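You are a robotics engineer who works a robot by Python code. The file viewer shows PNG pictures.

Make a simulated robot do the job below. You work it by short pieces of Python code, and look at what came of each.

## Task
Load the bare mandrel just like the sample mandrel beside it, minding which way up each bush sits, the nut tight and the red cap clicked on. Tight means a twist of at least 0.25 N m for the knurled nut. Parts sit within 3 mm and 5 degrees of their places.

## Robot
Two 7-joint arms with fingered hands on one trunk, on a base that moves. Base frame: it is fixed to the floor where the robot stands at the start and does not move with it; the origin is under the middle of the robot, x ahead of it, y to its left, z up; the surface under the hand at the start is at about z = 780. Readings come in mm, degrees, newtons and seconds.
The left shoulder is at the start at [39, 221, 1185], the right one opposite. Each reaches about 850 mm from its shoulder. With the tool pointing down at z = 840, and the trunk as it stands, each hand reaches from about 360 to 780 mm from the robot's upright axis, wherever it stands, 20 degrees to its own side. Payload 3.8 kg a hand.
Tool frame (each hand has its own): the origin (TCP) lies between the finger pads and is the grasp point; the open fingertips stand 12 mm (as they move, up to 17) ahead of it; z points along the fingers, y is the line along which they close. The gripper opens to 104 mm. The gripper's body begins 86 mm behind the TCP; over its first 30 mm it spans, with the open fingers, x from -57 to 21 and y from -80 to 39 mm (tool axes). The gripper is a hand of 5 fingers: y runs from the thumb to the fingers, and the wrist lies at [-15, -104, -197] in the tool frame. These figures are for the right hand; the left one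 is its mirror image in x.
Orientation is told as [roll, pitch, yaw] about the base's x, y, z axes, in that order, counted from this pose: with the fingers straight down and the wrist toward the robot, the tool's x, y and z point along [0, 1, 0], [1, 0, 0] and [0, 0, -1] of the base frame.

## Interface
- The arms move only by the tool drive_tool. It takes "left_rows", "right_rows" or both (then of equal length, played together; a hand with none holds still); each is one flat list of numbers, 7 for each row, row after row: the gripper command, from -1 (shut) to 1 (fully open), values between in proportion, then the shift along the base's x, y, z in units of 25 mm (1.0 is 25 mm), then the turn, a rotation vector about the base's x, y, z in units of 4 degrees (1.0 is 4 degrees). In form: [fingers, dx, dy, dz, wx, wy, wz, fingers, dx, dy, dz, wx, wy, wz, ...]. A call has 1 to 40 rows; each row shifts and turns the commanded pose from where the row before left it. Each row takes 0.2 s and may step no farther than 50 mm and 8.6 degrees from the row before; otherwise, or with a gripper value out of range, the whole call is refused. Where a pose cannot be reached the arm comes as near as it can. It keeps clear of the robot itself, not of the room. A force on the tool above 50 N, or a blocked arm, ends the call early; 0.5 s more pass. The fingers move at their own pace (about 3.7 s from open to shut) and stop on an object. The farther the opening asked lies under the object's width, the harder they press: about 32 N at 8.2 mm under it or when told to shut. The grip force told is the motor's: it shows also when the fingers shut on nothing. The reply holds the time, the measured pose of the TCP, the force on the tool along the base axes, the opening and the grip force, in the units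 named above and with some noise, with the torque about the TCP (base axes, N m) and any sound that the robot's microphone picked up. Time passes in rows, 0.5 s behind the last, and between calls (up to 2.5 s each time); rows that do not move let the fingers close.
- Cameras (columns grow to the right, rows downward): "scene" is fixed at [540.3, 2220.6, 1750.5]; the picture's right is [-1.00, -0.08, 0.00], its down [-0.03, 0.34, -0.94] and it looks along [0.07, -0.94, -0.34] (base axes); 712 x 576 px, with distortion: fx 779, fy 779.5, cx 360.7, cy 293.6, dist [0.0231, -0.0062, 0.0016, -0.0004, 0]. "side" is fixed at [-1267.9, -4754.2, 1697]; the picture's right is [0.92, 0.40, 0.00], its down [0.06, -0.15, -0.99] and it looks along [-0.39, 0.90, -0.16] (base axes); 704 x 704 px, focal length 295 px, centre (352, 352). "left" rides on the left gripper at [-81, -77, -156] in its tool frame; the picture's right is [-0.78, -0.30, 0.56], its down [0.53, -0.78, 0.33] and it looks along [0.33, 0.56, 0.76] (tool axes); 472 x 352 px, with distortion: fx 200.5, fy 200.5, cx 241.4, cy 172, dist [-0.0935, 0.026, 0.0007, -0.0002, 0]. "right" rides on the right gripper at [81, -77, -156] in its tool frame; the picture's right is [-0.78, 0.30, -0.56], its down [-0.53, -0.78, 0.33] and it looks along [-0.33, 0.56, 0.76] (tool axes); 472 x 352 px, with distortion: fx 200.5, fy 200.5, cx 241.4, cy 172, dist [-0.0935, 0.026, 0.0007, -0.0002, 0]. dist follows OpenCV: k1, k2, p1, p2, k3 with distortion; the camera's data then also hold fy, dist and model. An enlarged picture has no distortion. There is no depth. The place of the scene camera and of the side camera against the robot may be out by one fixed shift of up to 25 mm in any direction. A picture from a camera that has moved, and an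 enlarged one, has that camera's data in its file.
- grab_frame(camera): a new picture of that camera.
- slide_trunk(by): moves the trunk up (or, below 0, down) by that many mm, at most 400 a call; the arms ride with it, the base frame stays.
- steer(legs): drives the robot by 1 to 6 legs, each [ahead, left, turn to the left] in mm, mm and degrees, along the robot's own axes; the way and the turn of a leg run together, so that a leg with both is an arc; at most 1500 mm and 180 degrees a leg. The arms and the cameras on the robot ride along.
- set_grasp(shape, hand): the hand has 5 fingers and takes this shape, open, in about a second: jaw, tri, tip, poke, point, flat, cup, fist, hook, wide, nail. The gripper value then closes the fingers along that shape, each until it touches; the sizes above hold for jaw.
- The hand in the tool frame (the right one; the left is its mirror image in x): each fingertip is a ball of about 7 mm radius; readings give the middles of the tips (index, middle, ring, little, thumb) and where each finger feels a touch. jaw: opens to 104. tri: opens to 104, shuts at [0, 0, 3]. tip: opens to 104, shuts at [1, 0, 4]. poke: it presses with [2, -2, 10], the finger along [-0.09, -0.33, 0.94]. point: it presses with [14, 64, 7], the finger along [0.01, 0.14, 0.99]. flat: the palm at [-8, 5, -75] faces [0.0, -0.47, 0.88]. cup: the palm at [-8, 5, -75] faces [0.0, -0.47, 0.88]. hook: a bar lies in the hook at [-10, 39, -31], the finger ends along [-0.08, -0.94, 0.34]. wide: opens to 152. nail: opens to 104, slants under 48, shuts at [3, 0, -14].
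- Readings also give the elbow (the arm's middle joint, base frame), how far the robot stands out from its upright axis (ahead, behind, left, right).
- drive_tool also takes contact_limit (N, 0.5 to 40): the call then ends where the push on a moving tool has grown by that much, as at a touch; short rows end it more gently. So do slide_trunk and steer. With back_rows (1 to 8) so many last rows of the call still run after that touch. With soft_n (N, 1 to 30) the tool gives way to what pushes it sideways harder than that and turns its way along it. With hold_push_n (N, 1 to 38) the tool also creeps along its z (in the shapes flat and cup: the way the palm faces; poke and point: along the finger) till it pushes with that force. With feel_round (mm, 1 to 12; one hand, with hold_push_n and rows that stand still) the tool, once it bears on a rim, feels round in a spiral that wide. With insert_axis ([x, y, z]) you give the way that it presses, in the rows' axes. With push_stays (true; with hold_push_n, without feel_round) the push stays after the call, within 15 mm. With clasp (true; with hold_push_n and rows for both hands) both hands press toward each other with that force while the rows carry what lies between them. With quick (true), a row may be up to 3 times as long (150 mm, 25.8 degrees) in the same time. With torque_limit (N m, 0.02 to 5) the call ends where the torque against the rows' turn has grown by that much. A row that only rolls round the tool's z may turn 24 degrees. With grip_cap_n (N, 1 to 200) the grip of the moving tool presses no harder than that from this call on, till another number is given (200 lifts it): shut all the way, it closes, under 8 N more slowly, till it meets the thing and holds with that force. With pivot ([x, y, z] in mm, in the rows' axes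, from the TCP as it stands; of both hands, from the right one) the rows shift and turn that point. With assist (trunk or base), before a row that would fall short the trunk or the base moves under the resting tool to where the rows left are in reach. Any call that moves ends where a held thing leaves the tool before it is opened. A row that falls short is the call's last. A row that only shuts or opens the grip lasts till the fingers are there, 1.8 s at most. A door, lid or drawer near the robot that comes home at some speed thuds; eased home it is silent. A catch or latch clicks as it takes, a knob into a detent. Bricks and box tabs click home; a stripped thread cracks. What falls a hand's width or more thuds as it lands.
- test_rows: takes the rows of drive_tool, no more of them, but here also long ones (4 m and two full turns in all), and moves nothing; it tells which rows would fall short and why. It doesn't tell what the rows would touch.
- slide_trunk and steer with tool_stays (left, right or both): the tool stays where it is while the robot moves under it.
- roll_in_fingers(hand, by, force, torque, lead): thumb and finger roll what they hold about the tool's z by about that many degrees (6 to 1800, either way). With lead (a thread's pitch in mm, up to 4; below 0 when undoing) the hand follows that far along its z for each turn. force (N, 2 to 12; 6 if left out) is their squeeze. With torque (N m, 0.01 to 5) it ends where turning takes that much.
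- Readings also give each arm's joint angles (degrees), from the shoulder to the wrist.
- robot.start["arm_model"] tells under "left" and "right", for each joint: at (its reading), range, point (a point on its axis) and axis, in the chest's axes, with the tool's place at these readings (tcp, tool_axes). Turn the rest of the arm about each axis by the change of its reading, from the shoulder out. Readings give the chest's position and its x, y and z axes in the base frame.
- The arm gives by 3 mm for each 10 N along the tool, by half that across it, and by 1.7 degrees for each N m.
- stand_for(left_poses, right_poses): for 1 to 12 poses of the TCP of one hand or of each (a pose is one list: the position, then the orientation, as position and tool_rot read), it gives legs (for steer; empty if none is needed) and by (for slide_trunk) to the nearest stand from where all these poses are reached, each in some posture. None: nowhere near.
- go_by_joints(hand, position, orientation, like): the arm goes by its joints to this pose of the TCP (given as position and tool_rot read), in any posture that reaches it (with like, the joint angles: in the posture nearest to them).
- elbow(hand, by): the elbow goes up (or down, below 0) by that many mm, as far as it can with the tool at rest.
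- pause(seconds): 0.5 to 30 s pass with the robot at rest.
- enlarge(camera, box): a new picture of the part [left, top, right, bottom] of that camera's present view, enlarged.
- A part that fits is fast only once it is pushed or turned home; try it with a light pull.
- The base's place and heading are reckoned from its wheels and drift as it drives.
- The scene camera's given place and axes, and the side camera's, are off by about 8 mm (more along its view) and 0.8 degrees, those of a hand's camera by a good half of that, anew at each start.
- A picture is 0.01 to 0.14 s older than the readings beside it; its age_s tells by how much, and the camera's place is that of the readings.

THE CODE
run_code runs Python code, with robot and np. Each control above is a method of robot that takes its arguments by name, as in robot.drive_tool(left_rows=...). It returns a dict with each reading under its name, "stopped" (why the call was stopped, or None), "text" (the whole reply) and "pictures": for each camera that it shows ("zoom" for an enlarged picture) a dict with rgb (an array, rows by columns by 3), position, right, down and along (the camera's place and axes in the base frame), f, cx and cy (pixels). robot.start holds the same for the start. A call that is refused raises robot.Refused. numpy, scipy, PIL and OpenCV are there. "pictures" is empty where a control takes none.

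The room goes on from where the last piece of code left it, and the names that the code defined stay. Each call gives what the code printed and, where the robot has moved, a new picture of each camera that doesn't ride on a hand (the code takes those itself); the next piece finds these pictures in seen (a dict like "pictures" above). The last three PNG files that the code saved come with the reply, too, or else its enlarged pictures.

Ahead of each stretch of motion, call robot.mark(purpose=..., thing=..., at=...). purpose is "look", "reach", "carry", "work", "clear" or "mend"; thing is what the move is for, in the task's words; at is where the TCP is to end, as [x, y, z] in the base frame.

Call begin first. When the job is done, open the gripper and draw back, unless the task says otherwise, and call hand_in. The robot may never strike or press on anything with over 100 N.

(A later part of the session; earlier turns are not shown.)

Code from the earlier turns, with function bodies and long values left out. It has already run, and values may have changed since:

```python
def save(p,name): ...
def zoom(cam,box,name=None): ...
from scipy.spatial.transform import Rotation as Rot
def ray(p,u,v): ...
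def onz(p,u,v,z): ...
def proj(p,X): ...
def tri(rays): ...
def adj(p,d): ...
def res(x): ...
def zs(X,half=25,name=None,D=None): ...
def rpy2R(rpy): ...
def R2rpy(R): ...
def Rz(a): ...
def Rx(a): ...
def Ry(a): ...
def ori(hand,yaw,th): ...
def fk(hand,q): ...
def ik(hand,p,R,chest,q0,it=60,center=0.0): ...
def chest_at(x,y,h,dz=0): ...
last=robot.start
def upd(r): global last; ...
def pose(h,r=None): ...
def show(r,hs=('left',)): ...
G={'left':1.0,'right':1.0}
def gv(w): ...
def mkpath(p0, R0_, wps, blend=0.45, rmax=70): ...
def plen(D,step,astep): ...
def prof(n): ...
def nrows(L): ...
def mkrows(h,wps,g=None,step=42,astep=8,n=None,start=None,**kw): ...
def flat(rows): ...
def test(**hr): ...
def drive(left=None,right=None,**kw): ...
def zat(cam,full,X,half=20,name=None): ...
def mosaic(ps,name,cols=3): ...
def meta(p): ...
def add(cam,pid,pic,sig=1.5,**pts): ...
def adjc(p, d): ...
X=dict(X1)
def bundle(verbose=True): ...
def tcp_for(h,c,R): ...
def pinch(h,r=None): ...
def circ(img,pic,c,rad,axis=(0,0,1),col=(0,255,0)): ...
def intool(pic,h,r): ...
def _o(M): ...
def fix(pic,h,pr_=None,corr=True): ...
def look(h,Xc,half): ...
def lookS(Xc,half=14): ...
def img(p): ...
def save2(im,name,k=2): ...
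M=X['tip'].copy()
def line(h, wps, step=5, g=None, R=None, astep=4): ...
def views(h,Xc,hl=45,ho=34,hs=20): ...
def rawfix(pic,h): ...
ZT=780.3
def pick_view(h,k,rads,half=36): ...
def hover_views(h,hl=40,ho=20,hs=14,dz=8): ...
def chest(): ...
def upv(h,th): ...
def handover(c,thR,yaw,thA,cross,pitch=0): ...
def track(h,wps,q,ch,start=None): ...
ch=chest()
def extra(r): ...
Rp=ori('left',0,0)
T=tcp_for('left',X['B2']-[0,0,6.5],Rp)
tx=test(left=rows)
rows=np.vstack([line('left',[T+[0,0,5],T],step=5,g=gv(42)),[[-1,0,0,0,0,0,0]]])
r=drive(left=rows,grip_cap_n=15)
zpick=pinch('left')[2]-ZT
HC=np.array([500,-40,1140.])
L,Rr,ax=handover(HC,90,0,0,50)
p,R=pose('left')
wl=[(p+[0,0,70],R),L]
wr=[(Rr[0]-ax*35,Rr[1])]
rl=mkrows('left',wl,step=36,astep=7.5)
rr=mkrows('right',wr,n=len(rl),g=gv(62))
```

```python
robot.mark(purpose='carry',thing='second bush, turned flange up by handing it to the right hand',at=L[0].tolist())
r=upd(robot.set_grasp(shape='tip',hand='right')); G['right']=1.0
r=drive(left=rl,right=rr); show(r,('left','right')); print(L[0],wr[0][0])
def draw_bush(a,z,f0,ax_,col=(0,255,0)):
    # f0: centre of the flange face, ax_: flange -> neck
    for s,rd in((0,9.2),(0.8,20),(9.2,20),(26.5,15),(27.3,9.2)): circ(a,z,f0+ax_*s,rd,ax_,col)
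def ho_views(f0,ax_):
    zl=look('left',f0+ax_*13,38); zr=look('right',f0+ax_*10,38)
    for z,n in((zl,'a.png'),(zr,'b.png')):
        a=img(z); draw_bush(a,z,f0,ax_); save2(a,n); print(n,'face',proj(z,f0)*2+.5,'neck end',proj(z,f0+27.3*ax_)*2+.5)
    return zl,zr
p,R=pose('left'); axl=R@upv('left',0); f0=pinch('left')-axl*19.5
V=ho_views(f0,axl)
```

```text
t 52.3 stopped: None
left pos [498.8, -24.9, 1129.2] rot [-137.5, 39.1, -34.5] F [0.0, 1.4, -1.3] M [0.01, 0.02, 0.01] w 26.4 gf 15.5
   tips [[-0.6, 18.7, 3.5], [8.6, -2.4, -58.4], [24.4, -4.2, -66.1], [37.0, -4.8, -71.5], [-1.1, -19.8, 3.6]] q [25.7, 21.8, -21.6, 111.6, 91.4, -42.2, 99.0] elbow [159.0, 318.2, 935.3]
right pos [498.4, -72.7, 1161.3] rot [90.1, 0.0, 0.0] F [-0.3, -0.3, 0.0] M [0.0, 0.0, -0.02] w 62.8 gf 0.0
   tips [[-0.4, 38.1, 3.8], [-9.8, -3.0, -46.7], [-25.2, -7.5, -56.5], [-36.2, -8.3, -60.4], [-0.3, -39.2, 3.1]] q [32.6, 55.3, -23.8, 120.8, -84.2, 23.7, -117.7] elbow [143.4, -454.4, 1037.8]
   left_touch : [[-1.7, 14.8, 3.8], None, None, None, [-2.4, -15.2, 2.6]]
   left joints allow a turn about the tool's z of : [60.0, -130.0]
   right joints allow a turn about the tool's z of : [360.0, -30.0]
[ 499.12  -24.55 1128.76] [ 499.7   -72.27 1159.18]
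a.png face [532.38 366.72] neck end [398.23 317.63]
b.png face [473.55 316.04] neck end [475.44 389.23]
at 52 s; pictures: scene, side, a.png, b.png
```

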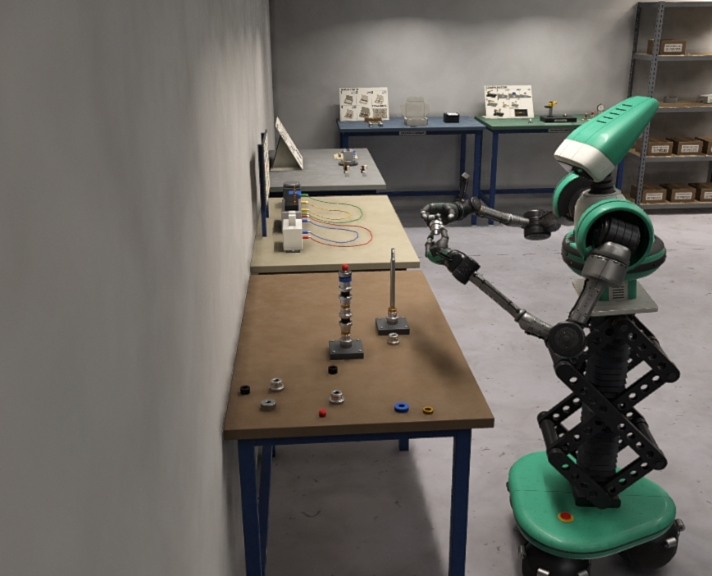

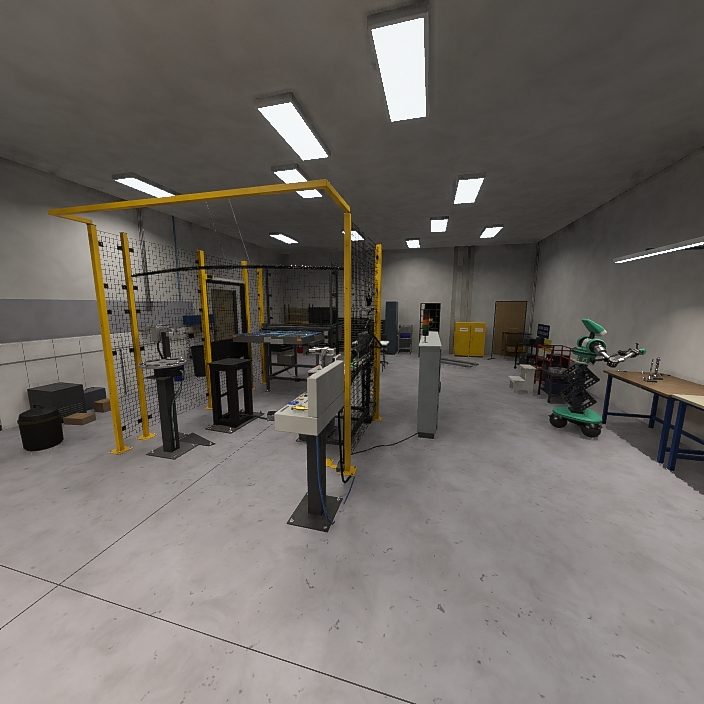

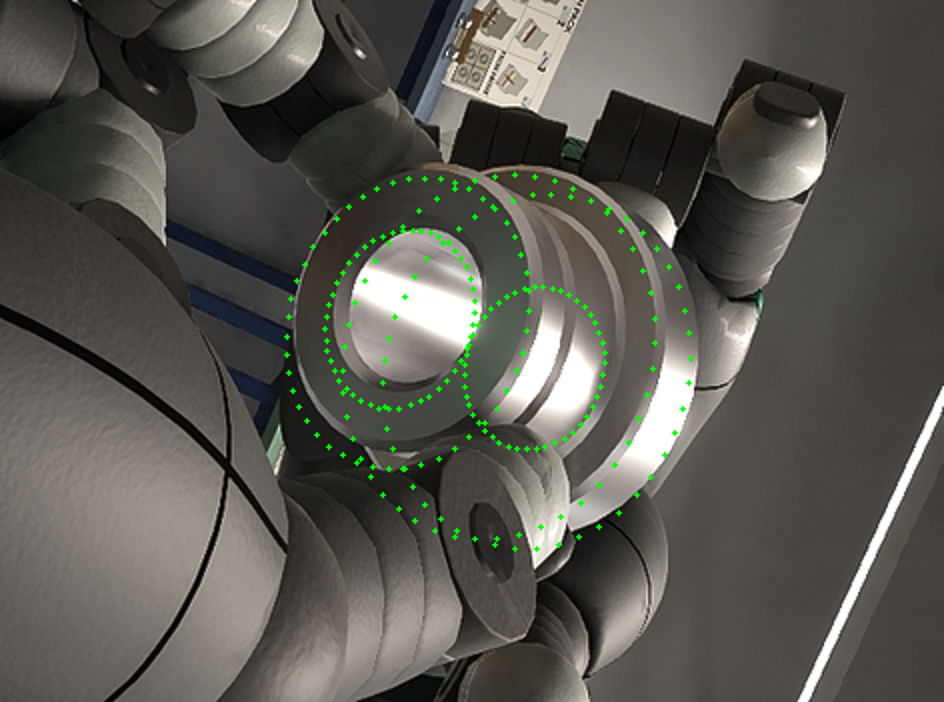

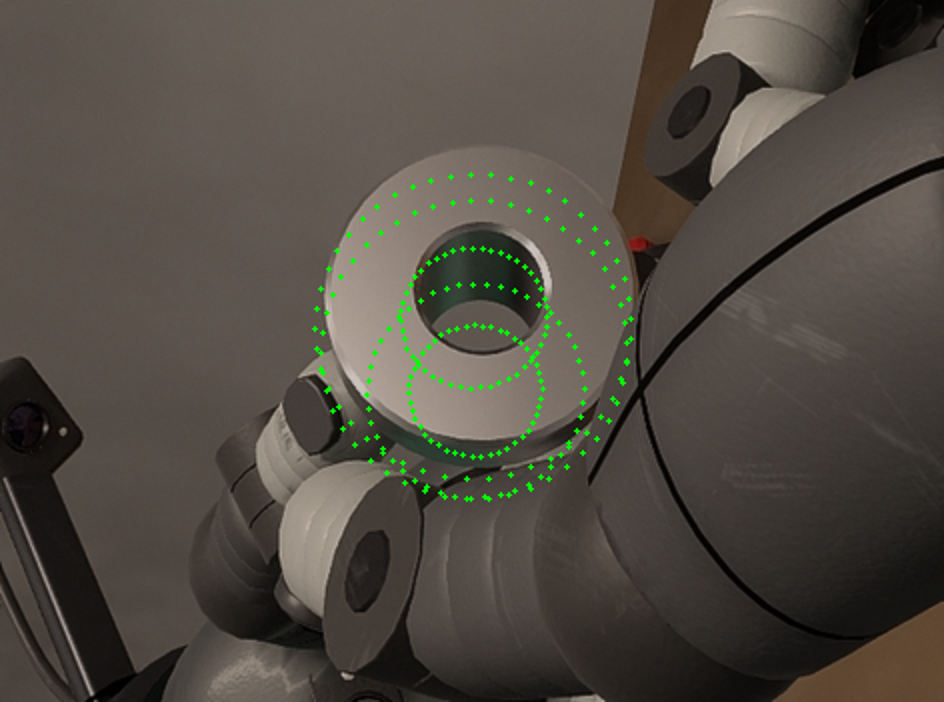

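```python
def px(u,v): return (u-0.5)/2,(v-0.5)/2
def onplane(pic,uv,p0,n):
    o,d=ray(pic,*uv); return o+d*((p0-o)@n)/(d@n)
fR=onplane(V[1],px(483,288),f0,axl); fL=onplane(V[0],px(408,303),f0+27.3*axl,axl)-27.3*axl
o,d=ray(V[0],*px(408,303)); ft,e=tri([(o-27.3*axl,d),ray(V[1],*px(483,288))])
pR,RR=pose('right'); print('kin',f0,'R',fR,'L',fL,'tri',ft,e,'axial',(ft-f0)@axl)
# the right index tip as the left camera sees it
ti=pR+RR@np.array(last['right_fingertips'][0]); print(proj(V[0],ti)*2+.5,'seen (772,142)')
c=fR+axl*4.8; T=tcp_for('right',c,Rr[1])
robot.mark(purpose='reach',thing="second bush's flange",at=T.tolist())
r=drive(right=line('right',[T-axl*18,T],step=5,g=gv(54),R=Rr[1]),contact_limit=4); show(r,('left','right')); print(T)
p,R=pose('left'); axl=R@upv('left',0); f0=pinch('left')-axl*19.5
pR,RR=pose('right'); axr=-RR@upv('right',35)
print('right pinch depth on flange',(pinch('right')-f0)@axl)
V=ho_views(pinch('right')-4.8*axr,axr)
save(lookS(f0,14),'c.png')
```

```text
kin [ 499.7   -43.65 1142.7 ] R [ 503.59  -43.64 1142.71] L [ 501.47  -43.43 1143.01] tri [ 502.    -45.81 1143.4 ] [np.float64(0.7904615642044989), np.float64(0.790461564204742)] axial -2.1779718597052713
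[772.67 147.96] seen (772,142)
t 54.4 stopped: None
left pos [498.8, -24.9, 1129.6] rot [-137.4, 39.2, -34.4] F [0.6, 0.6, -1.0] M [0.02, 0.0, 0.03] w 26.4 gf 15.3
   tips [[-0.6, 18.7, 3.5], [8.6, -2.4, -58.4], [24.4, -4.2, -66.1], [37.0, -4.8, -71.5], [-1.1, -19.8, 3.6]] q [25.7, 21.9, -21.6, 111.6, 91.4, -42.3, 99.0] elbow [158.6, 322.5, 939.1]
right pos [503.8, -41.1, 1138.3] rot [90.1, -0.1, 0.0] F [0.1, -0.3, 0.0] M [-0.03, 0.03, -0.03] w 52.6 gf 0.1
   tips [[-0.2, 34.1, 4.5], [-9.8, -3.0, -46.7], [-24.6, -6.5, -54.6], [-37.0, -7.9, -61.9], [0.0, -34.9, 2.7]] q [35.3, 51.8, -31.1, 119.5, -93.0, 20.4, -113.1] elbow [155.7, -442.5, 1028.9]
   left_touch : [[-1.8, 14.7, 4.5], None, None, None, [-2.0, -14.7, 3.4]]
   right joints allow a turn about the tool's z of : [360.0, 0.0]
[ 503.29  -43.3  1139.06]
right pinch depth on flange 7.262015748077347
a.png face [530.33 374.56] neck end [395.3 319.7]
b.png face [473.11 305.78] neck end [477.22 401.85]
at 54 s; pictures: scene, side, a.png, b.png, c.png
```

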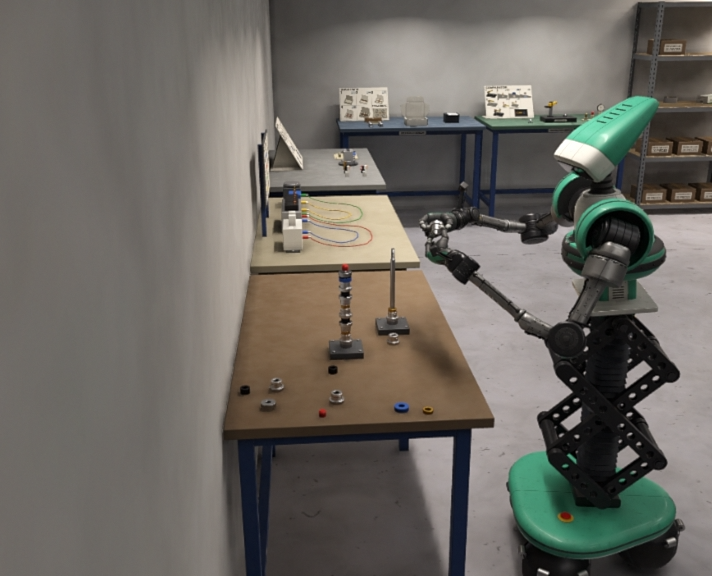

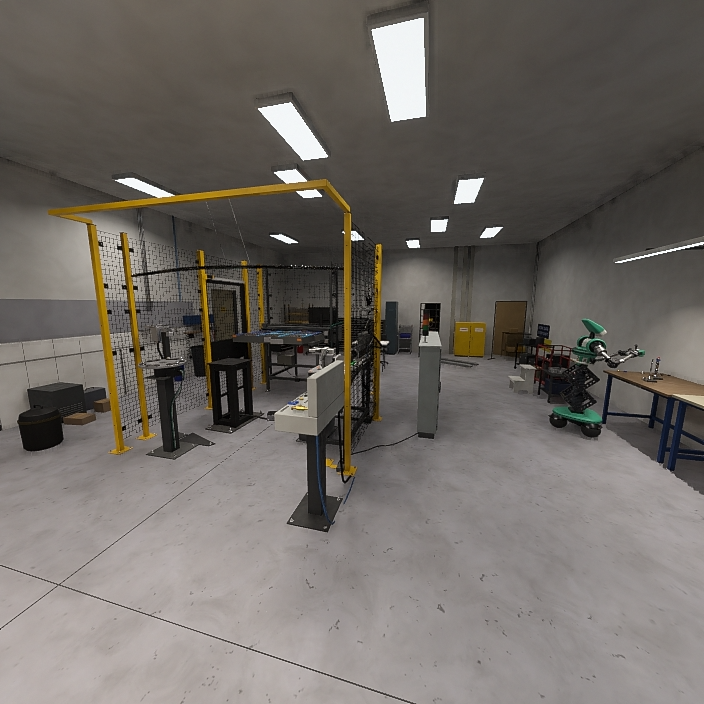

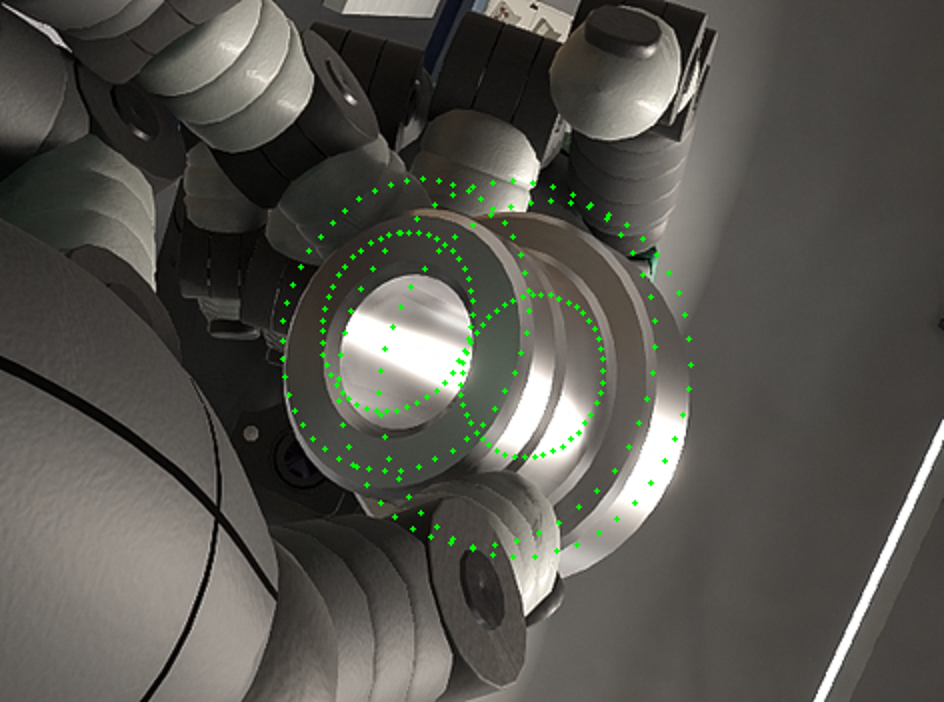

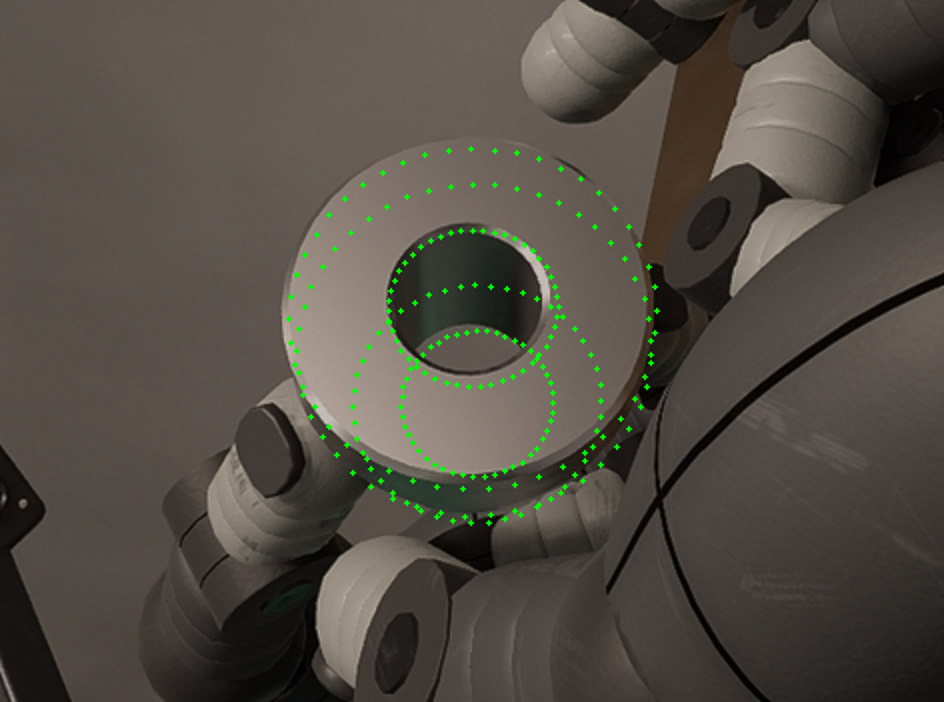

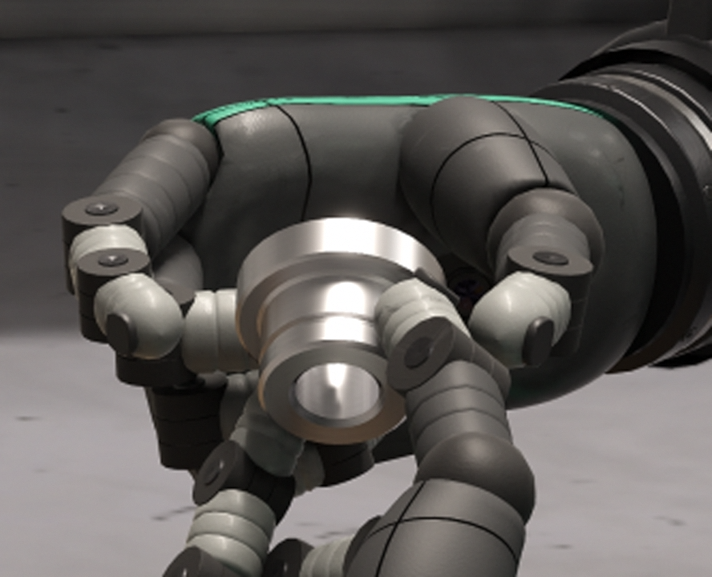

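```python
d=-axl*3.2+[-2.3,0,0]
r=drive(right=[[gv(47),*(d/25),0,0,0],[gv(47),0,0,0,0,0,0],[-1,0,0,0,0,0,0]],grip_cap_n=14); show(r,('left','right'))
pR,RR=pose('right'); axr=-RR@upv('right',35)
V=ho_views(pinch('right')-4.8*axr,axr)
save(lookS(f0,14),'c.png')
```

```text
t 56.2 stopped: None
left pos [498.7, -25.0, 1129.1] rot [-137.3, 39.2, -34.5] F [-0.3, -0.2, -1.4] M [0.01, -0.03, 0.0] w 26.1 gf 15.0
   tips [[-0.6, 18.7, 3.5], [8.6, -2.4, -58.4], [24.4, -4.2, -66.1], [37.0, -4.8, -71.5], [-1.1, -19.8, 3.6]] q [25.7, 21.8, -21.6, 111.5, 91.4, -42.3, 98.9] elbow [158.1, 320.1, 933.7]
right pos [500.9, -44.1, 1138.0] rot [90.1, 0.0, -0.1] F [0.4, 0.2, 0.3] M [0.01, 0.02, -0.04] w 34.2 gf 14.1
   tips [[-0.6, 23.9, 3.9], [-8.7, -3.2, -51.8], [-25.4, -6.8, -59.4], [-35.2, -7.0, -66.2], [-0.1, -25.5, 2.6]] q [34.7, 52.5, -30.6, 120.0, -92.1, 20.3, -113.6] elbow [155.7, -446.3, 1028.7]
   left_mean force : [-0.01, -0.05, -1.08]
   left_touch : [[-2.1, 15.1, 4.5], None, None, None, [-2.2, -15.0, 3.1]]
   right_mean force : [0.15, -0.02, 0.25]
   right_touch : [[0.1, 18.1, 3.6], None, None, None, [-0.1, -20.3, 2.4]]
   right joints allow a turn about the tool's z of : [360.0, 0.0]
a.png face [531.05 368.5 ] neck end [396.46 317.3 ]
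b.png face [473.11 305.78] neck end [477.22 401.85]
at 56 s; pictures: scene, side, a.png, b.png, c.png
```

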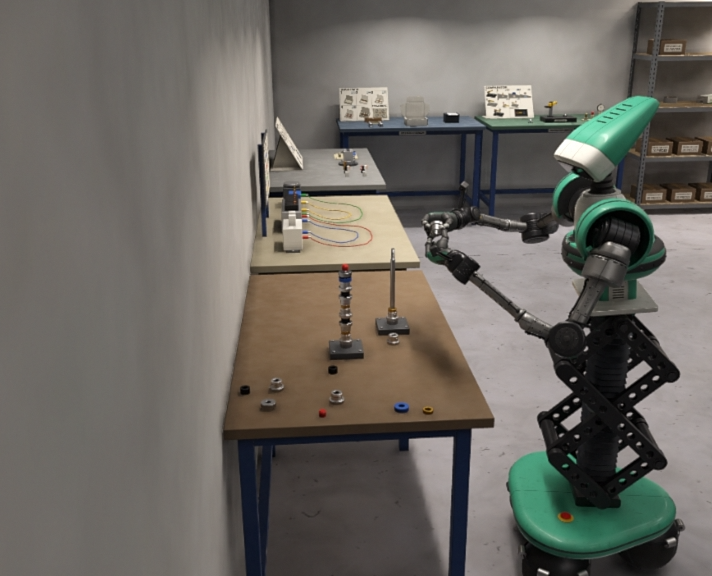

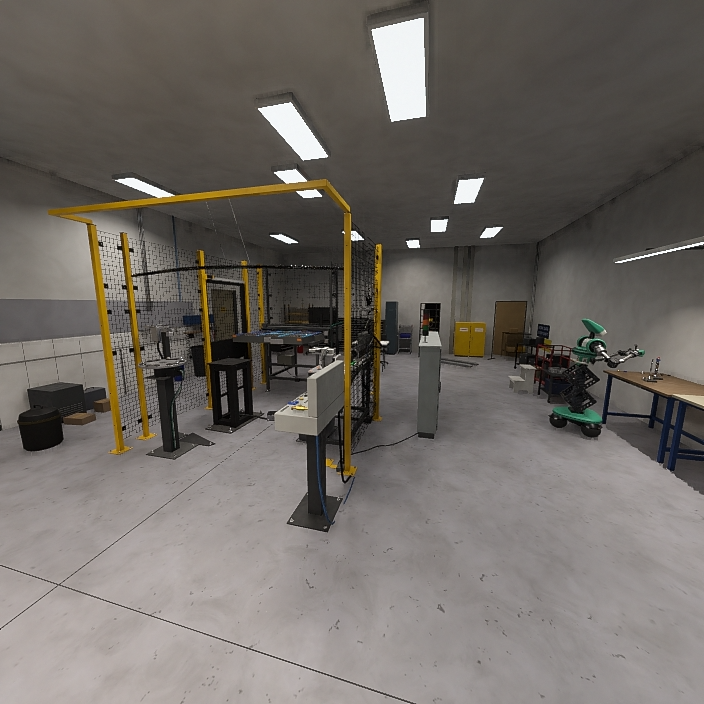

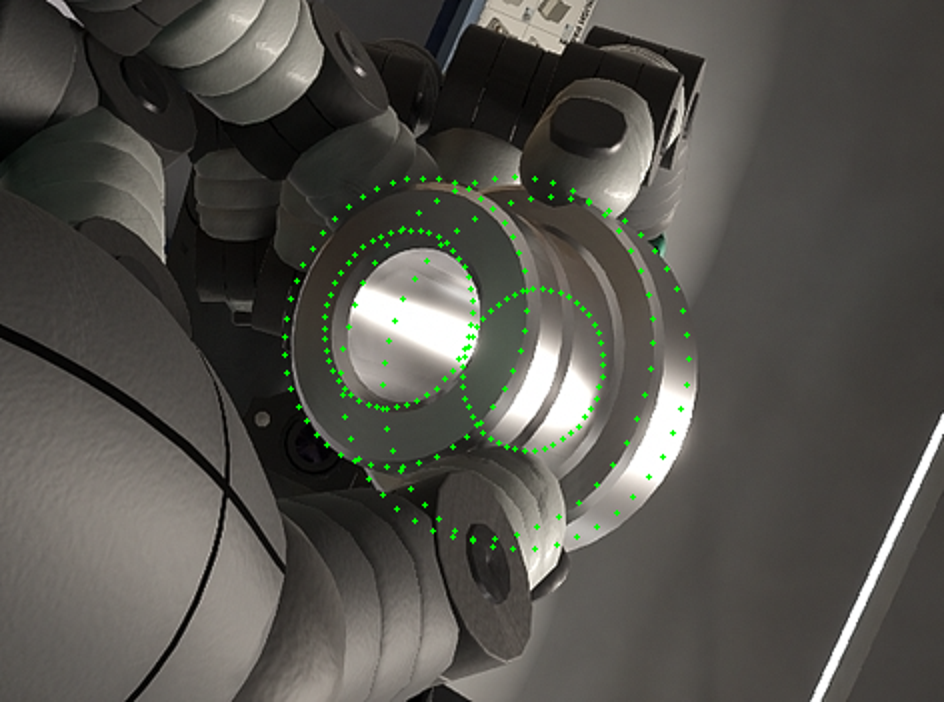

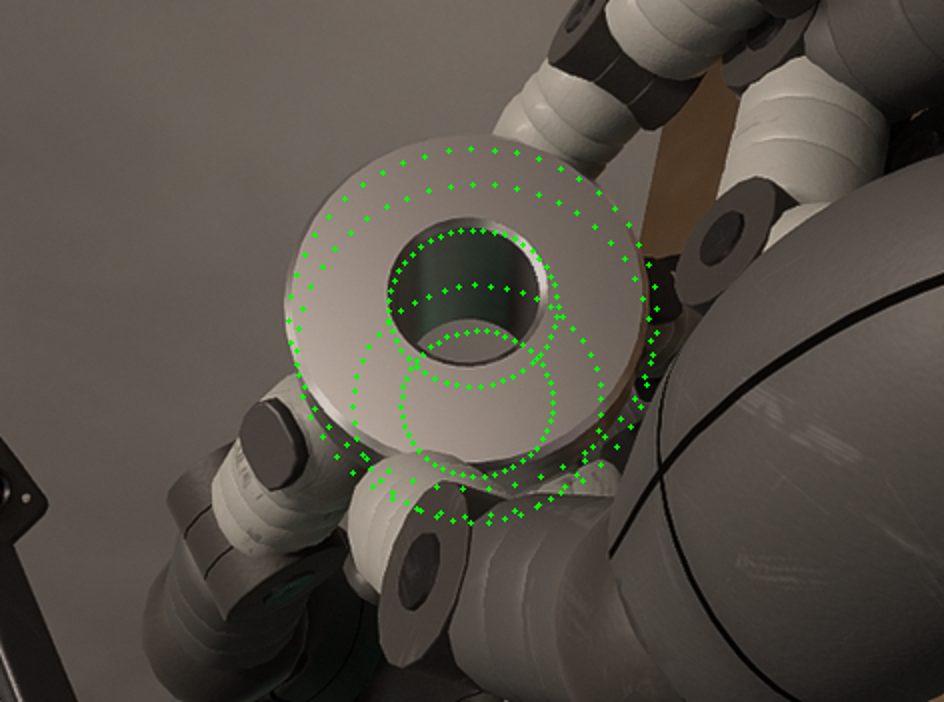

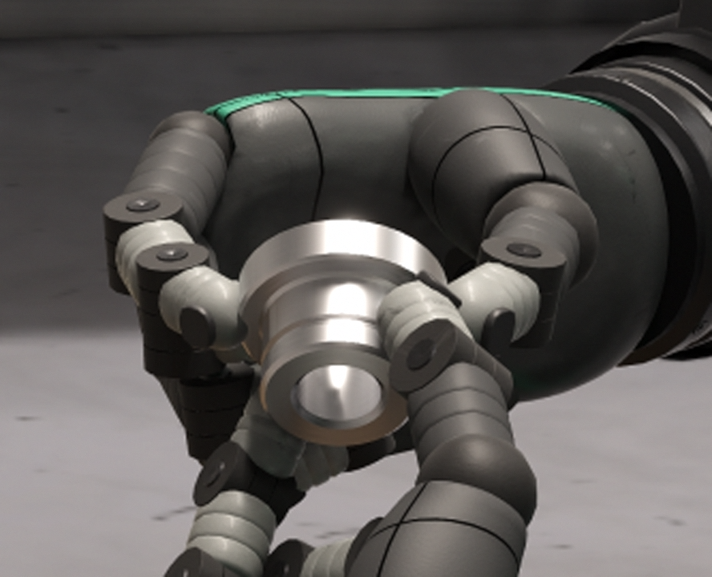

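```python
p,R=pose('left')
robot.mark(purpose='clear',thing='second bush',at=(p+axl*30).tolist())
r=drive(left=np.vstack([[[gv(42),0,0,0,0,0,0]],line('left',[p+axl*28],step=10,g=gv(42))])); show(r,('left','right'))
assert r['right_gripper_width']>30
RR35=ori('right',0,35)
T=tcp_for('right',M+[-1.0,0,22.5+12],RR35)
robot.mark(purpose='carry',thing='second bush, flange up',at=[T[0],T[1],876])
p,R=pose('left')
wl=[(p+axl*40,R),(np.array([490,150,1050.]),ori('left',0,65))]; wr=[(T+[-8,0,40],ori('right',0,42)),(T,RR35)]
n=max(len(mkrows('left',wl)),len(mkrows('right',wr,step=25,astep=6)))
rl=mkrows('left',wl,n=n); rr=mkrows('right',wr,step=25,astep=6,n=n)
tx=test(left=rl,right=rr); print(tx); assert tx.startswith('every')
r=drive(left=rl,right=rr); show(r,('right',)); print(T)
V=hover_views('right',hl=45,ho=22,dz=15)
```

```text
t 58.3 stopped: None
left pos [499.0, -2.1, 1113.8] rot [-137.3, 39.2, -34.5] F [-0.5, 0.4, -0.1] M [0.03, -0.02, 0.0] w 42.9 gf 0.1
   tips [[-0.6, 28.0, 4.8], [8.3, -4.0, -48.6], [25.2, -6.7, -55.9], [36.9, -8.3, -61.7], [0.0, -28.9, 3.3]] q [22.7, 23.1, -18.4, 110.8, 96.3, -44.4, 93.6] elbow [145.2, 324.3, 932.5]
right pos [500.8, -44.1, 1137.8] rot [90.0, 0.0, -0.1] F [-0.2, -0.3, 0.1] M [-0.04, -0.03, 0.0] w 33.9 gf 14.1
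   tips [[-0.6, 23.9, 3.9], [-8.4, -3.5, -57.5], [-25.1, -5.4, -65.2], [-37.0, -5.1, -70.6], [-1.1, -24.0, 2.9]] q [34.7, 52.5, -30.5, 120.0, -92.0, 20.3, -113.7] elbow [155.7, -446.3, 1028.7]
   right_touch : [[-0.3, 19.3, 3.5], None, None, None, [-0.7, -20.0, 2.3]]
   left joints allow a turn about the tool's z of : [70.0, -130.0]
every row is in reach
left fingertips at the last pose, as now bent (base frame): [[517.0, 146.0, 1048.0], [486.0, 197.0, 1061.0], [483.0, 211.0, 1050.0], [482.0, 221.0, 1042.0], [460.0, 147.0, 1048.0]]
right fingertips at the last pose, as now bent (base frame): [[656.0, -97.0, 1086.0], [630.0, -140.0, 1132.0], [628.0, -157.0, 1128.0], [628.0, -170.0, 1127.0], [608.0, -99.0, 1086.0]]
t 62.0 stopped: None
right pos [632.7, -100.1, 1088.9] rot [35.0, 0.0, -0.2] F [0.0, -0.5, 0.3] M [-0.03, -0.01, 0.02] w 33.9 gf 13.9
   tips [[-0.6, 23.9, 3.9], [-8.4, -3.5, -57.5], [-25.3, -3.7, -65.5], [-37.0, -5.1, -70.6], [-0.2, -25.0, 3.3]] q [75.5, 39.4, -50.9, 86.6, -109.3, 64.8, -130.0] elbow [273.1, -389.2, 1118.5]
   right_touch : [[0.5, 19.1, 3.8], None, None, None, [-0.2, -19.9, 1.9]]
   left joints allow a turn about the tool's z of : [190.0, -150.0]
   right joints allow a turn about the tool's z of : [100.0, -20.0]
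[ 632.98  -99.61 1088.07]
px per mm for +x,+y: [ 2.18 -6.3 ] [-6.62 -1.97] +z [-0.12 -2.74]
px per mm for +x,+y: [-4.08 -5.16] [-4.52 -1.32] +z [ 5.67 -5.64]
px per mm for +x,+y: [-5.04 -0.09] [-0.22  1.42] +z [ 0.04 -4.85]
at 62 s; pictures: scene, side, a.png, b.png, c.png
```

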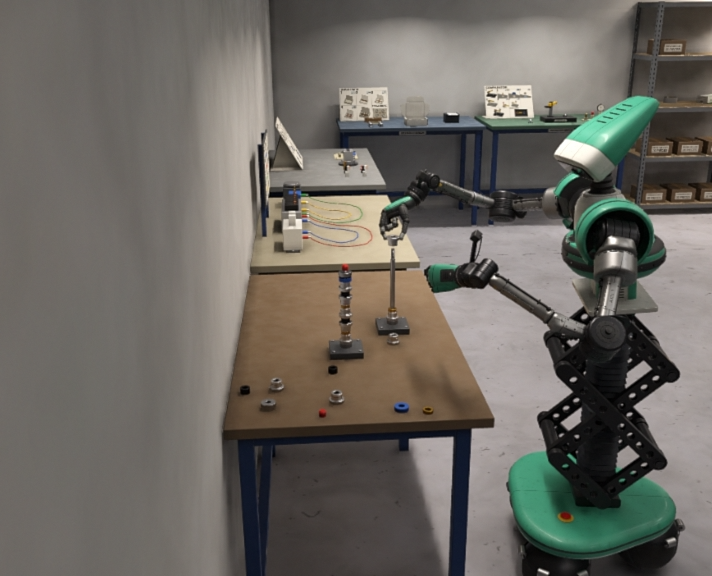

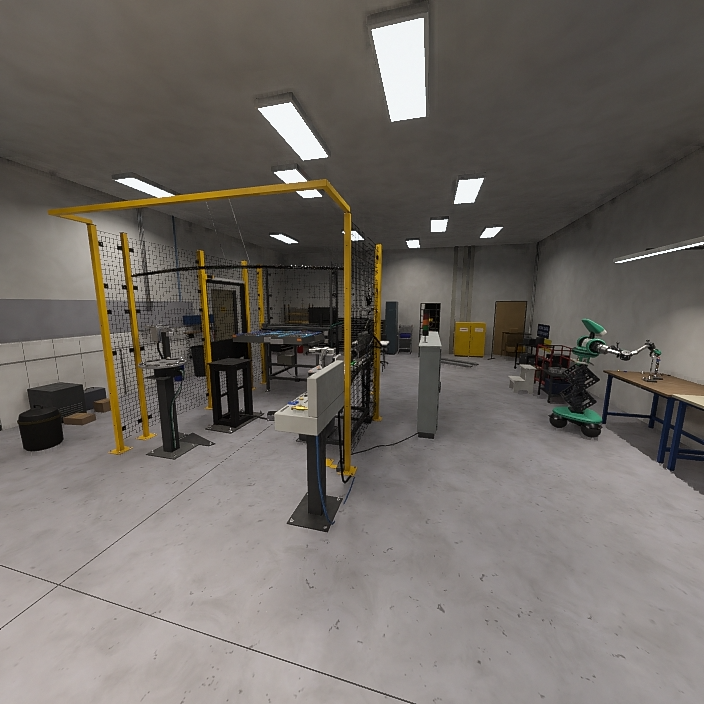

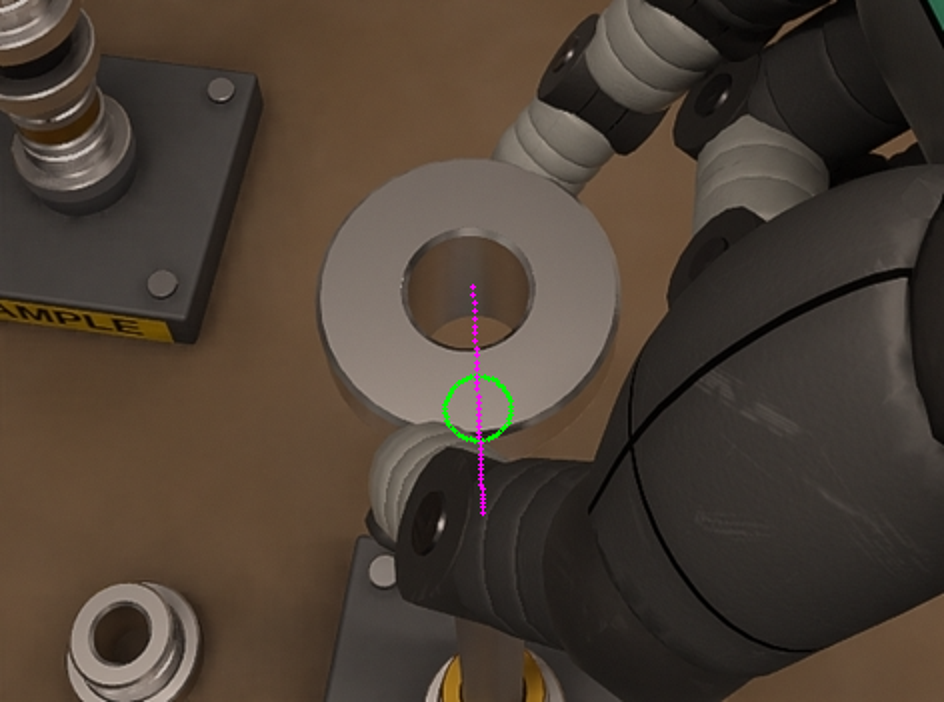

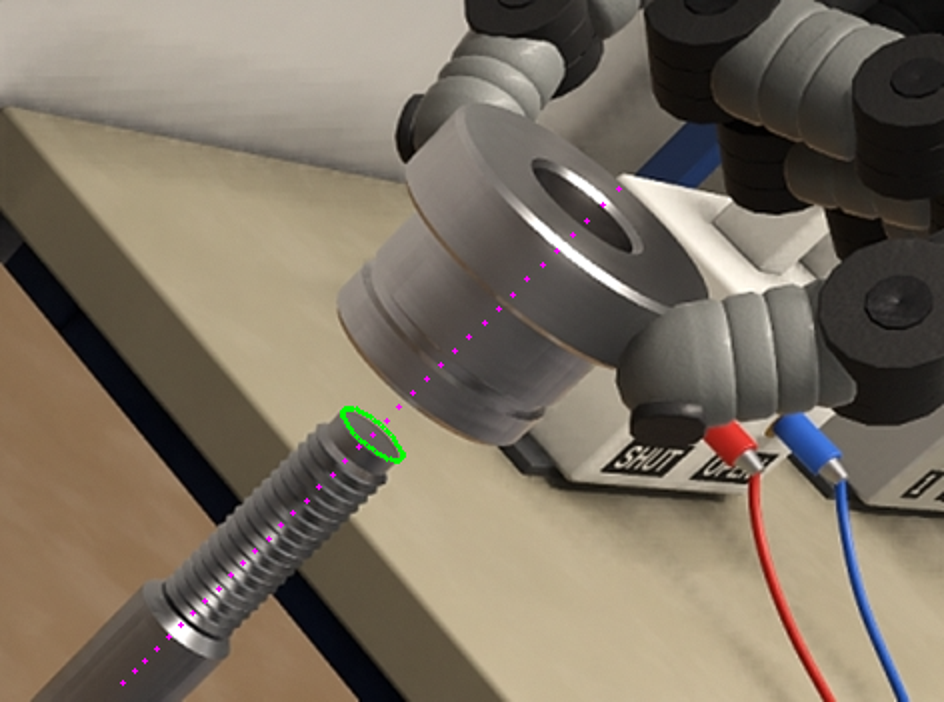

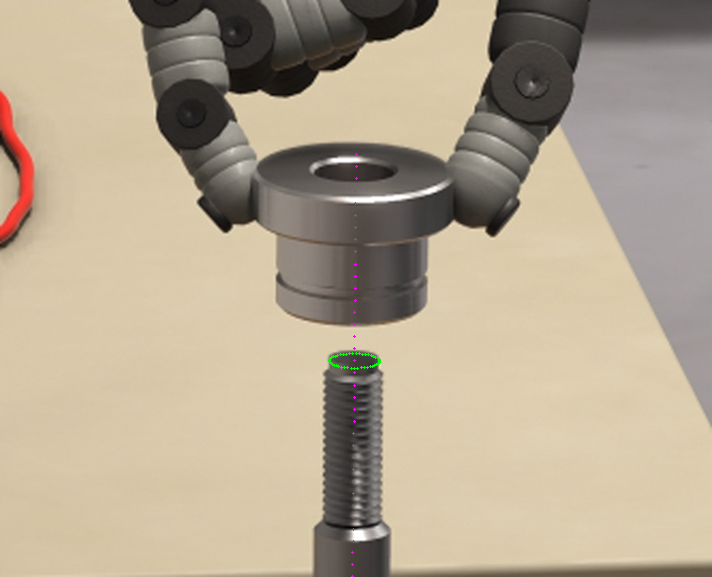

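```python
HB,HG,HK=27.3,10.0,17.0
def slide(h,corr,below,zseat,Rc=None,lim=4.5):
    # below: how far the part's underside lies under the TCP
    p,R=pose(h); a=p+[corr[0],corr[1],-8]
    r=drive(**{h:line(h,[a,np.r_[a[:2],1009+below]],R=None if Rc is None else Rc@R,astep=2)},contact_limit=lim); show(r,(h,))
    p,R=pose(h); F=np.array(r[h+'_wrist_force'])
    if r['stopped'] or np.linalg.norm(F)>5: return r
    d=np.where(np.abs(F[:2])>1.2,F[:2]*0.3,0)
    a=p+np.r_[d,-6]
    r=drive(**{h:np.vstack([line(h,[a],step=7),mkrows(h,[(np.r_[a[:2],zseat+below+0.5],R)],step=16,start=(a,R))])}); show(r,(h,))
    return r
below=pose('right')[0][2]-(1051.1+12.0); print(below)
r=slide('right',(-0.6,-1.1),below,814.3+HB+HG)
V=views('right',pinch('right'))
```

```text
25.800000000000182
t 64.8 stopped: None
right pos [632.8, -101.3, 1034.0] rot [35.0, 0.0, -0.2] F [1.2, 0.3, 0.0] M [0.01, -0.09, 0.0] w 33.5 gf 14.0
   tips [[-0.6, 23.9, 3.9], [-8.4, -3.5, -57.5], [-25.3, -3.7, -65.5], [-37.0, -5.1, -70.6], [-0.2, -25.0, 3.3]] q [69.8, 41.0, -52.4, 88.1, -111.3, 58.9, -130.5] elbow [256.4, -395.5, 1098.0]
   right_touch : [[0.0, 20.0, 4.5], None, None, None, [-0.7, -20.2, 1.5]]
   right joints allow a turn about the tool's z of : [100.0, -20.0]
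t 67.9 stopped: None
right pos [632.3, -101.1, 879.8] rot [35.0, 0.0, -0.2] F [1.7, -2.6, -0.5] M [-0.04, 0.0, -0.02] w 33.3 gf 13.6
   tips [[0.5, 23.9, 3.8], [-8.4, -3.5, -57.5], [-25.3, -3.7, -65.5], [-37.0, -5.1, -70.6], [-0.2, -24.2, 2.4]] q [57.1, 38.8, -57.5, 81.0, -115.7, 41.7, -136.1] elbow [239.1, -383.9, 1045.2]
   right_touch : [[0.2, 19.1, 3.6], None, None, None, [-1.2, -19.2, 2.5]]
   right joints allow a turn about the tool's z of : [100.0, -10.0]
at 68 s; pictures: scene, side, v.png
```

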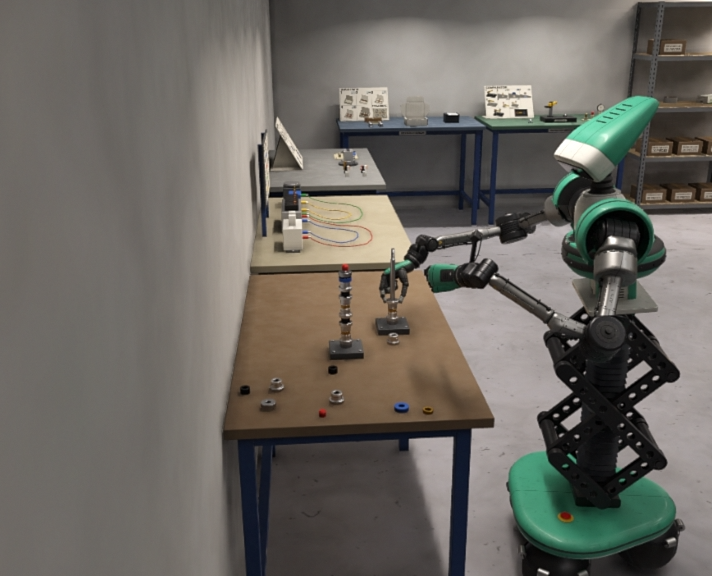

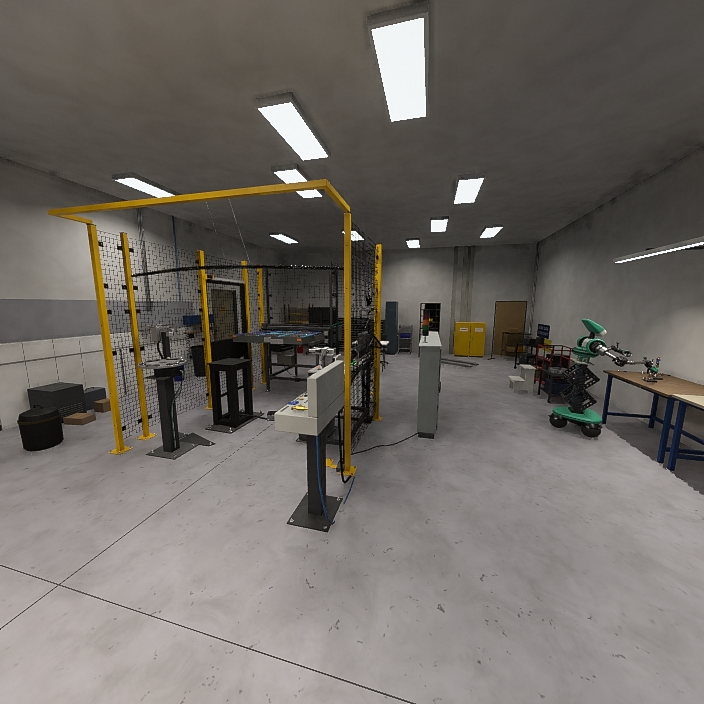

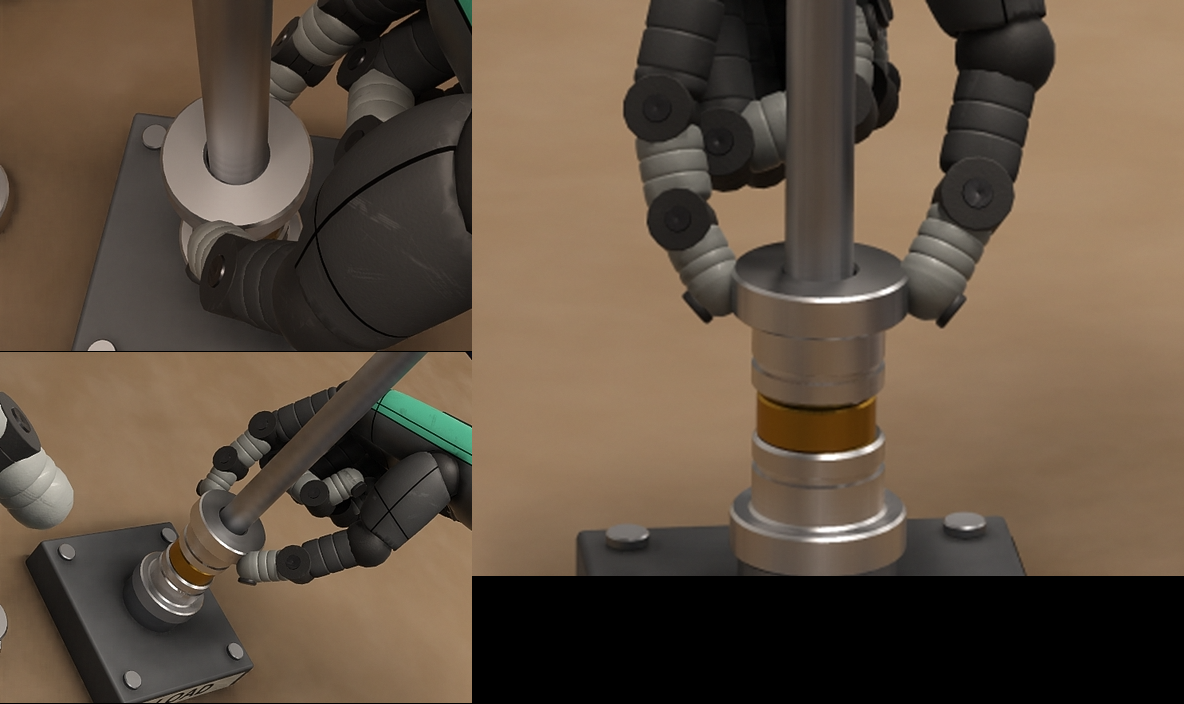

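```python
for k,yaw,th,zz_ in (('K1',45,35,790),('K1',55,40,790),('B4',30,0,800),('G2',0,35,789)):
    Rk=ori('left',yaw,th); T=tcp_for('left',np.r_[X[k][:2],zz_],Rk)
    print(k,yaw,test(left=mkrows('left',[(T+[0,0,50],Rk),(T,Rk)])).split('\nleft fingertips')[0])
def pl_(h,c,R): return [*tcp_for(h,c,R),*R2rpy(R)]
LP=[pl_('left',np.r_[X[k][:2],790],ori('left',yw,th)) for k,yw,th in(('K1',20,35),('B1',-20,35),('G2',0,35),('B4',10,0),('K2',45,35),('B5',30,35),('Blue',0,35),('nut',25,0),('cap',20,0))]
LP+=[pl_('left',M+[0,0,35],ori('left',-30,35)),pl_('left',M+[0,0,10],ori('left',-30,0))]
RP=[pl_('right',M+[0,0,35],RR35),pl_('right',M-[0,0,100],RR35)]
print(robot.stand_for(left_poses=[[float(v) for v in p] for p in LP],right_poses=[[float(v) for v in p] for p in RP])['text'])
print(last['robot x, y, heading'],last['stands out'])
```

```text
K1 45 left hand would fall short: row 12, 13 (row 12: the arm is stretched; short by 10.0 mm and 0.0 degrees; the last pose is in reach with the trunk moved by -100.0 mm; with assist the robot looks for a place from which the rows are in reach)
K1 55 left hand would fall short: row 13 (row 13: the arm is stretched; short by 5.0 mm and 0.0 degrees; the last pose is in reach with the trunk moved by -100.0 mm; with assist the robot looks for a place from which the rows are in reach)
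B4 30 left hand would fall short: row 11, 12, 13, 14 (row 11: the arm is stretched; short by 8.0 mm and 1.0 degrees; the last pose is in reach with the trunk moved by -200.0 mm; with assist the robot looks for a place from which the rows are in reach)
G2 0 every row is in reach
legs: [[225.0, 75.0, 0.0]]
by: -200.0
[3.3, -2.7, 0.0] [681.0, 316.0, 507.0, 464.0]
at 68 s; pictures: scene, side
```

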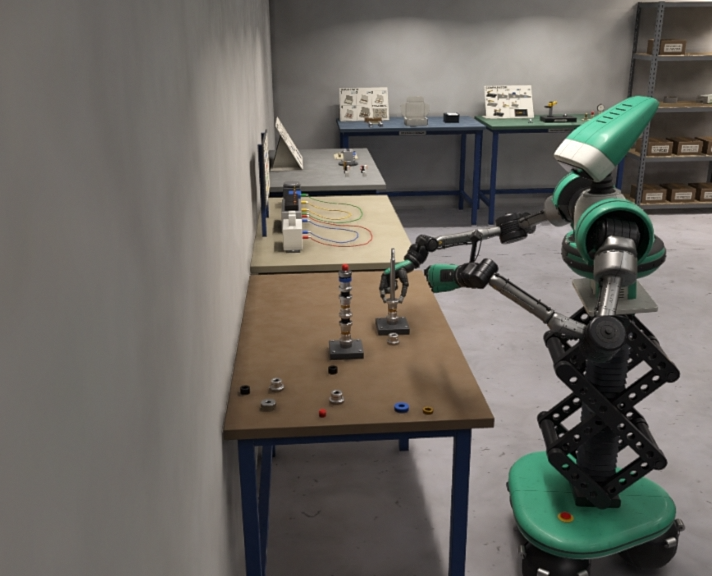

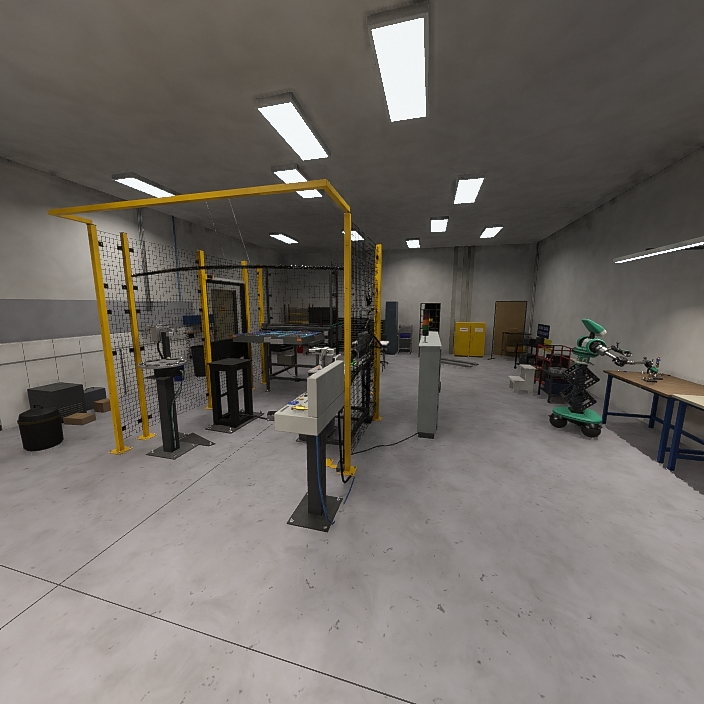

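```python
r=drive(right=[[-1,0.4/25,-0.5/25,-1.5/25,0,0,0],[gv(56),0,0,0,0,0,0]]); print(r['right_gripper_width'],extra(r))
p,R=pose('right'); RW=(np.array([475,-205,1100.]),ori('right',0,62))
robot.mark(purpose='clear',thing='second bush',at=RW[0].tolist())
rr=mkrows('right',[(p+[-5,-75,15],R),RW],step=38)
tx=test(right=rr); print(tx); assert tx.startswith('every')
r=drive(right=rr)
Rk=ori('left',45,35); T=tcp_for('left',np.r_[X['K1'][:2],ZT+11.5],Rk)
robot.mark(purpose='reach',thing='black spacer',at=T.tolist())
r=upd(robot.slide_trunk(by=-70)); show(r,('left','right')); print(r['chest position'],r['chest axes'],r['stands out'])
rows=mkrows('left',[(T+[-30,10,75],Rk),(T+[0,0,12],Rk)],step=38,g=gv(46))
print(test(left=rows))
```

```text
55.9 []
every row is in reach
right fingertips at the last pose, as now bent (base frame): [[508.0, -201.0, 1097.0], [469.0, -251.0, 1113.0], [466.0, -266.0, 1103.0], [464.0, -276.0, 1096.0], [437.0, -202.0, 1097.0]]
t 73.6 stopped: None
left pos [489.7, 149.1, 981.7] rot [-65.4, -0.1, -0.3] F [-0.3, 0.1, 0.0] M [0.02, 0.0, 0.02] w 42.9 gf 0.1
   tips [[-0.6, 28.0, 4.8], [8.3, -4.0, -48.6], [25.2, -6.7, -55.9], [36.9, -8.3, -61.7], [0.0, -28.9, 3.3]] q [13.8, 47.3, 3.9, 123.5, 86.3, -53.3, 45.3] elbow [99.7, 437.5, 914.4]
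right pos [472.9, -204.2, 1030.1] rot [62.0, -0.2, 0.0] F [0.3, 0.3, 0.5] M [-0.02, 0.01, 0.0] w 55.9 gf 0.0
   tips [[0.0, 35.4, 4.0], [-8.5, -2.9, -45.9], [-24.8, -7.2, -56.0], [-35.7, -8.9, -61.7], [-0.1, -36.2, 2.6]] q [46.0, 99.1, -38.6, 123.8, -34.2, 25.8, -164.6] elbow [68.3, -512.7, 1143.9]
[24.7, -0.7, 1115.0] [[0.9827, 0.0, -0.1852], [0.0, 1.0, 0.0], [0.1852, 0.0, 0.9827]] [540.0, 316.0, 515.0, 581.0]
every row is in reach
left fingertips at the last pose, as now bent (base frame): [[807.0, 256.0, 800.0], [759.0, 259.0, 838.0], [744.0, 270.0, 835.0], [734.0, 278.0, 833.0], [767.0, 216.0, 801.0]]
at 74 s; pictures: scene, side
```

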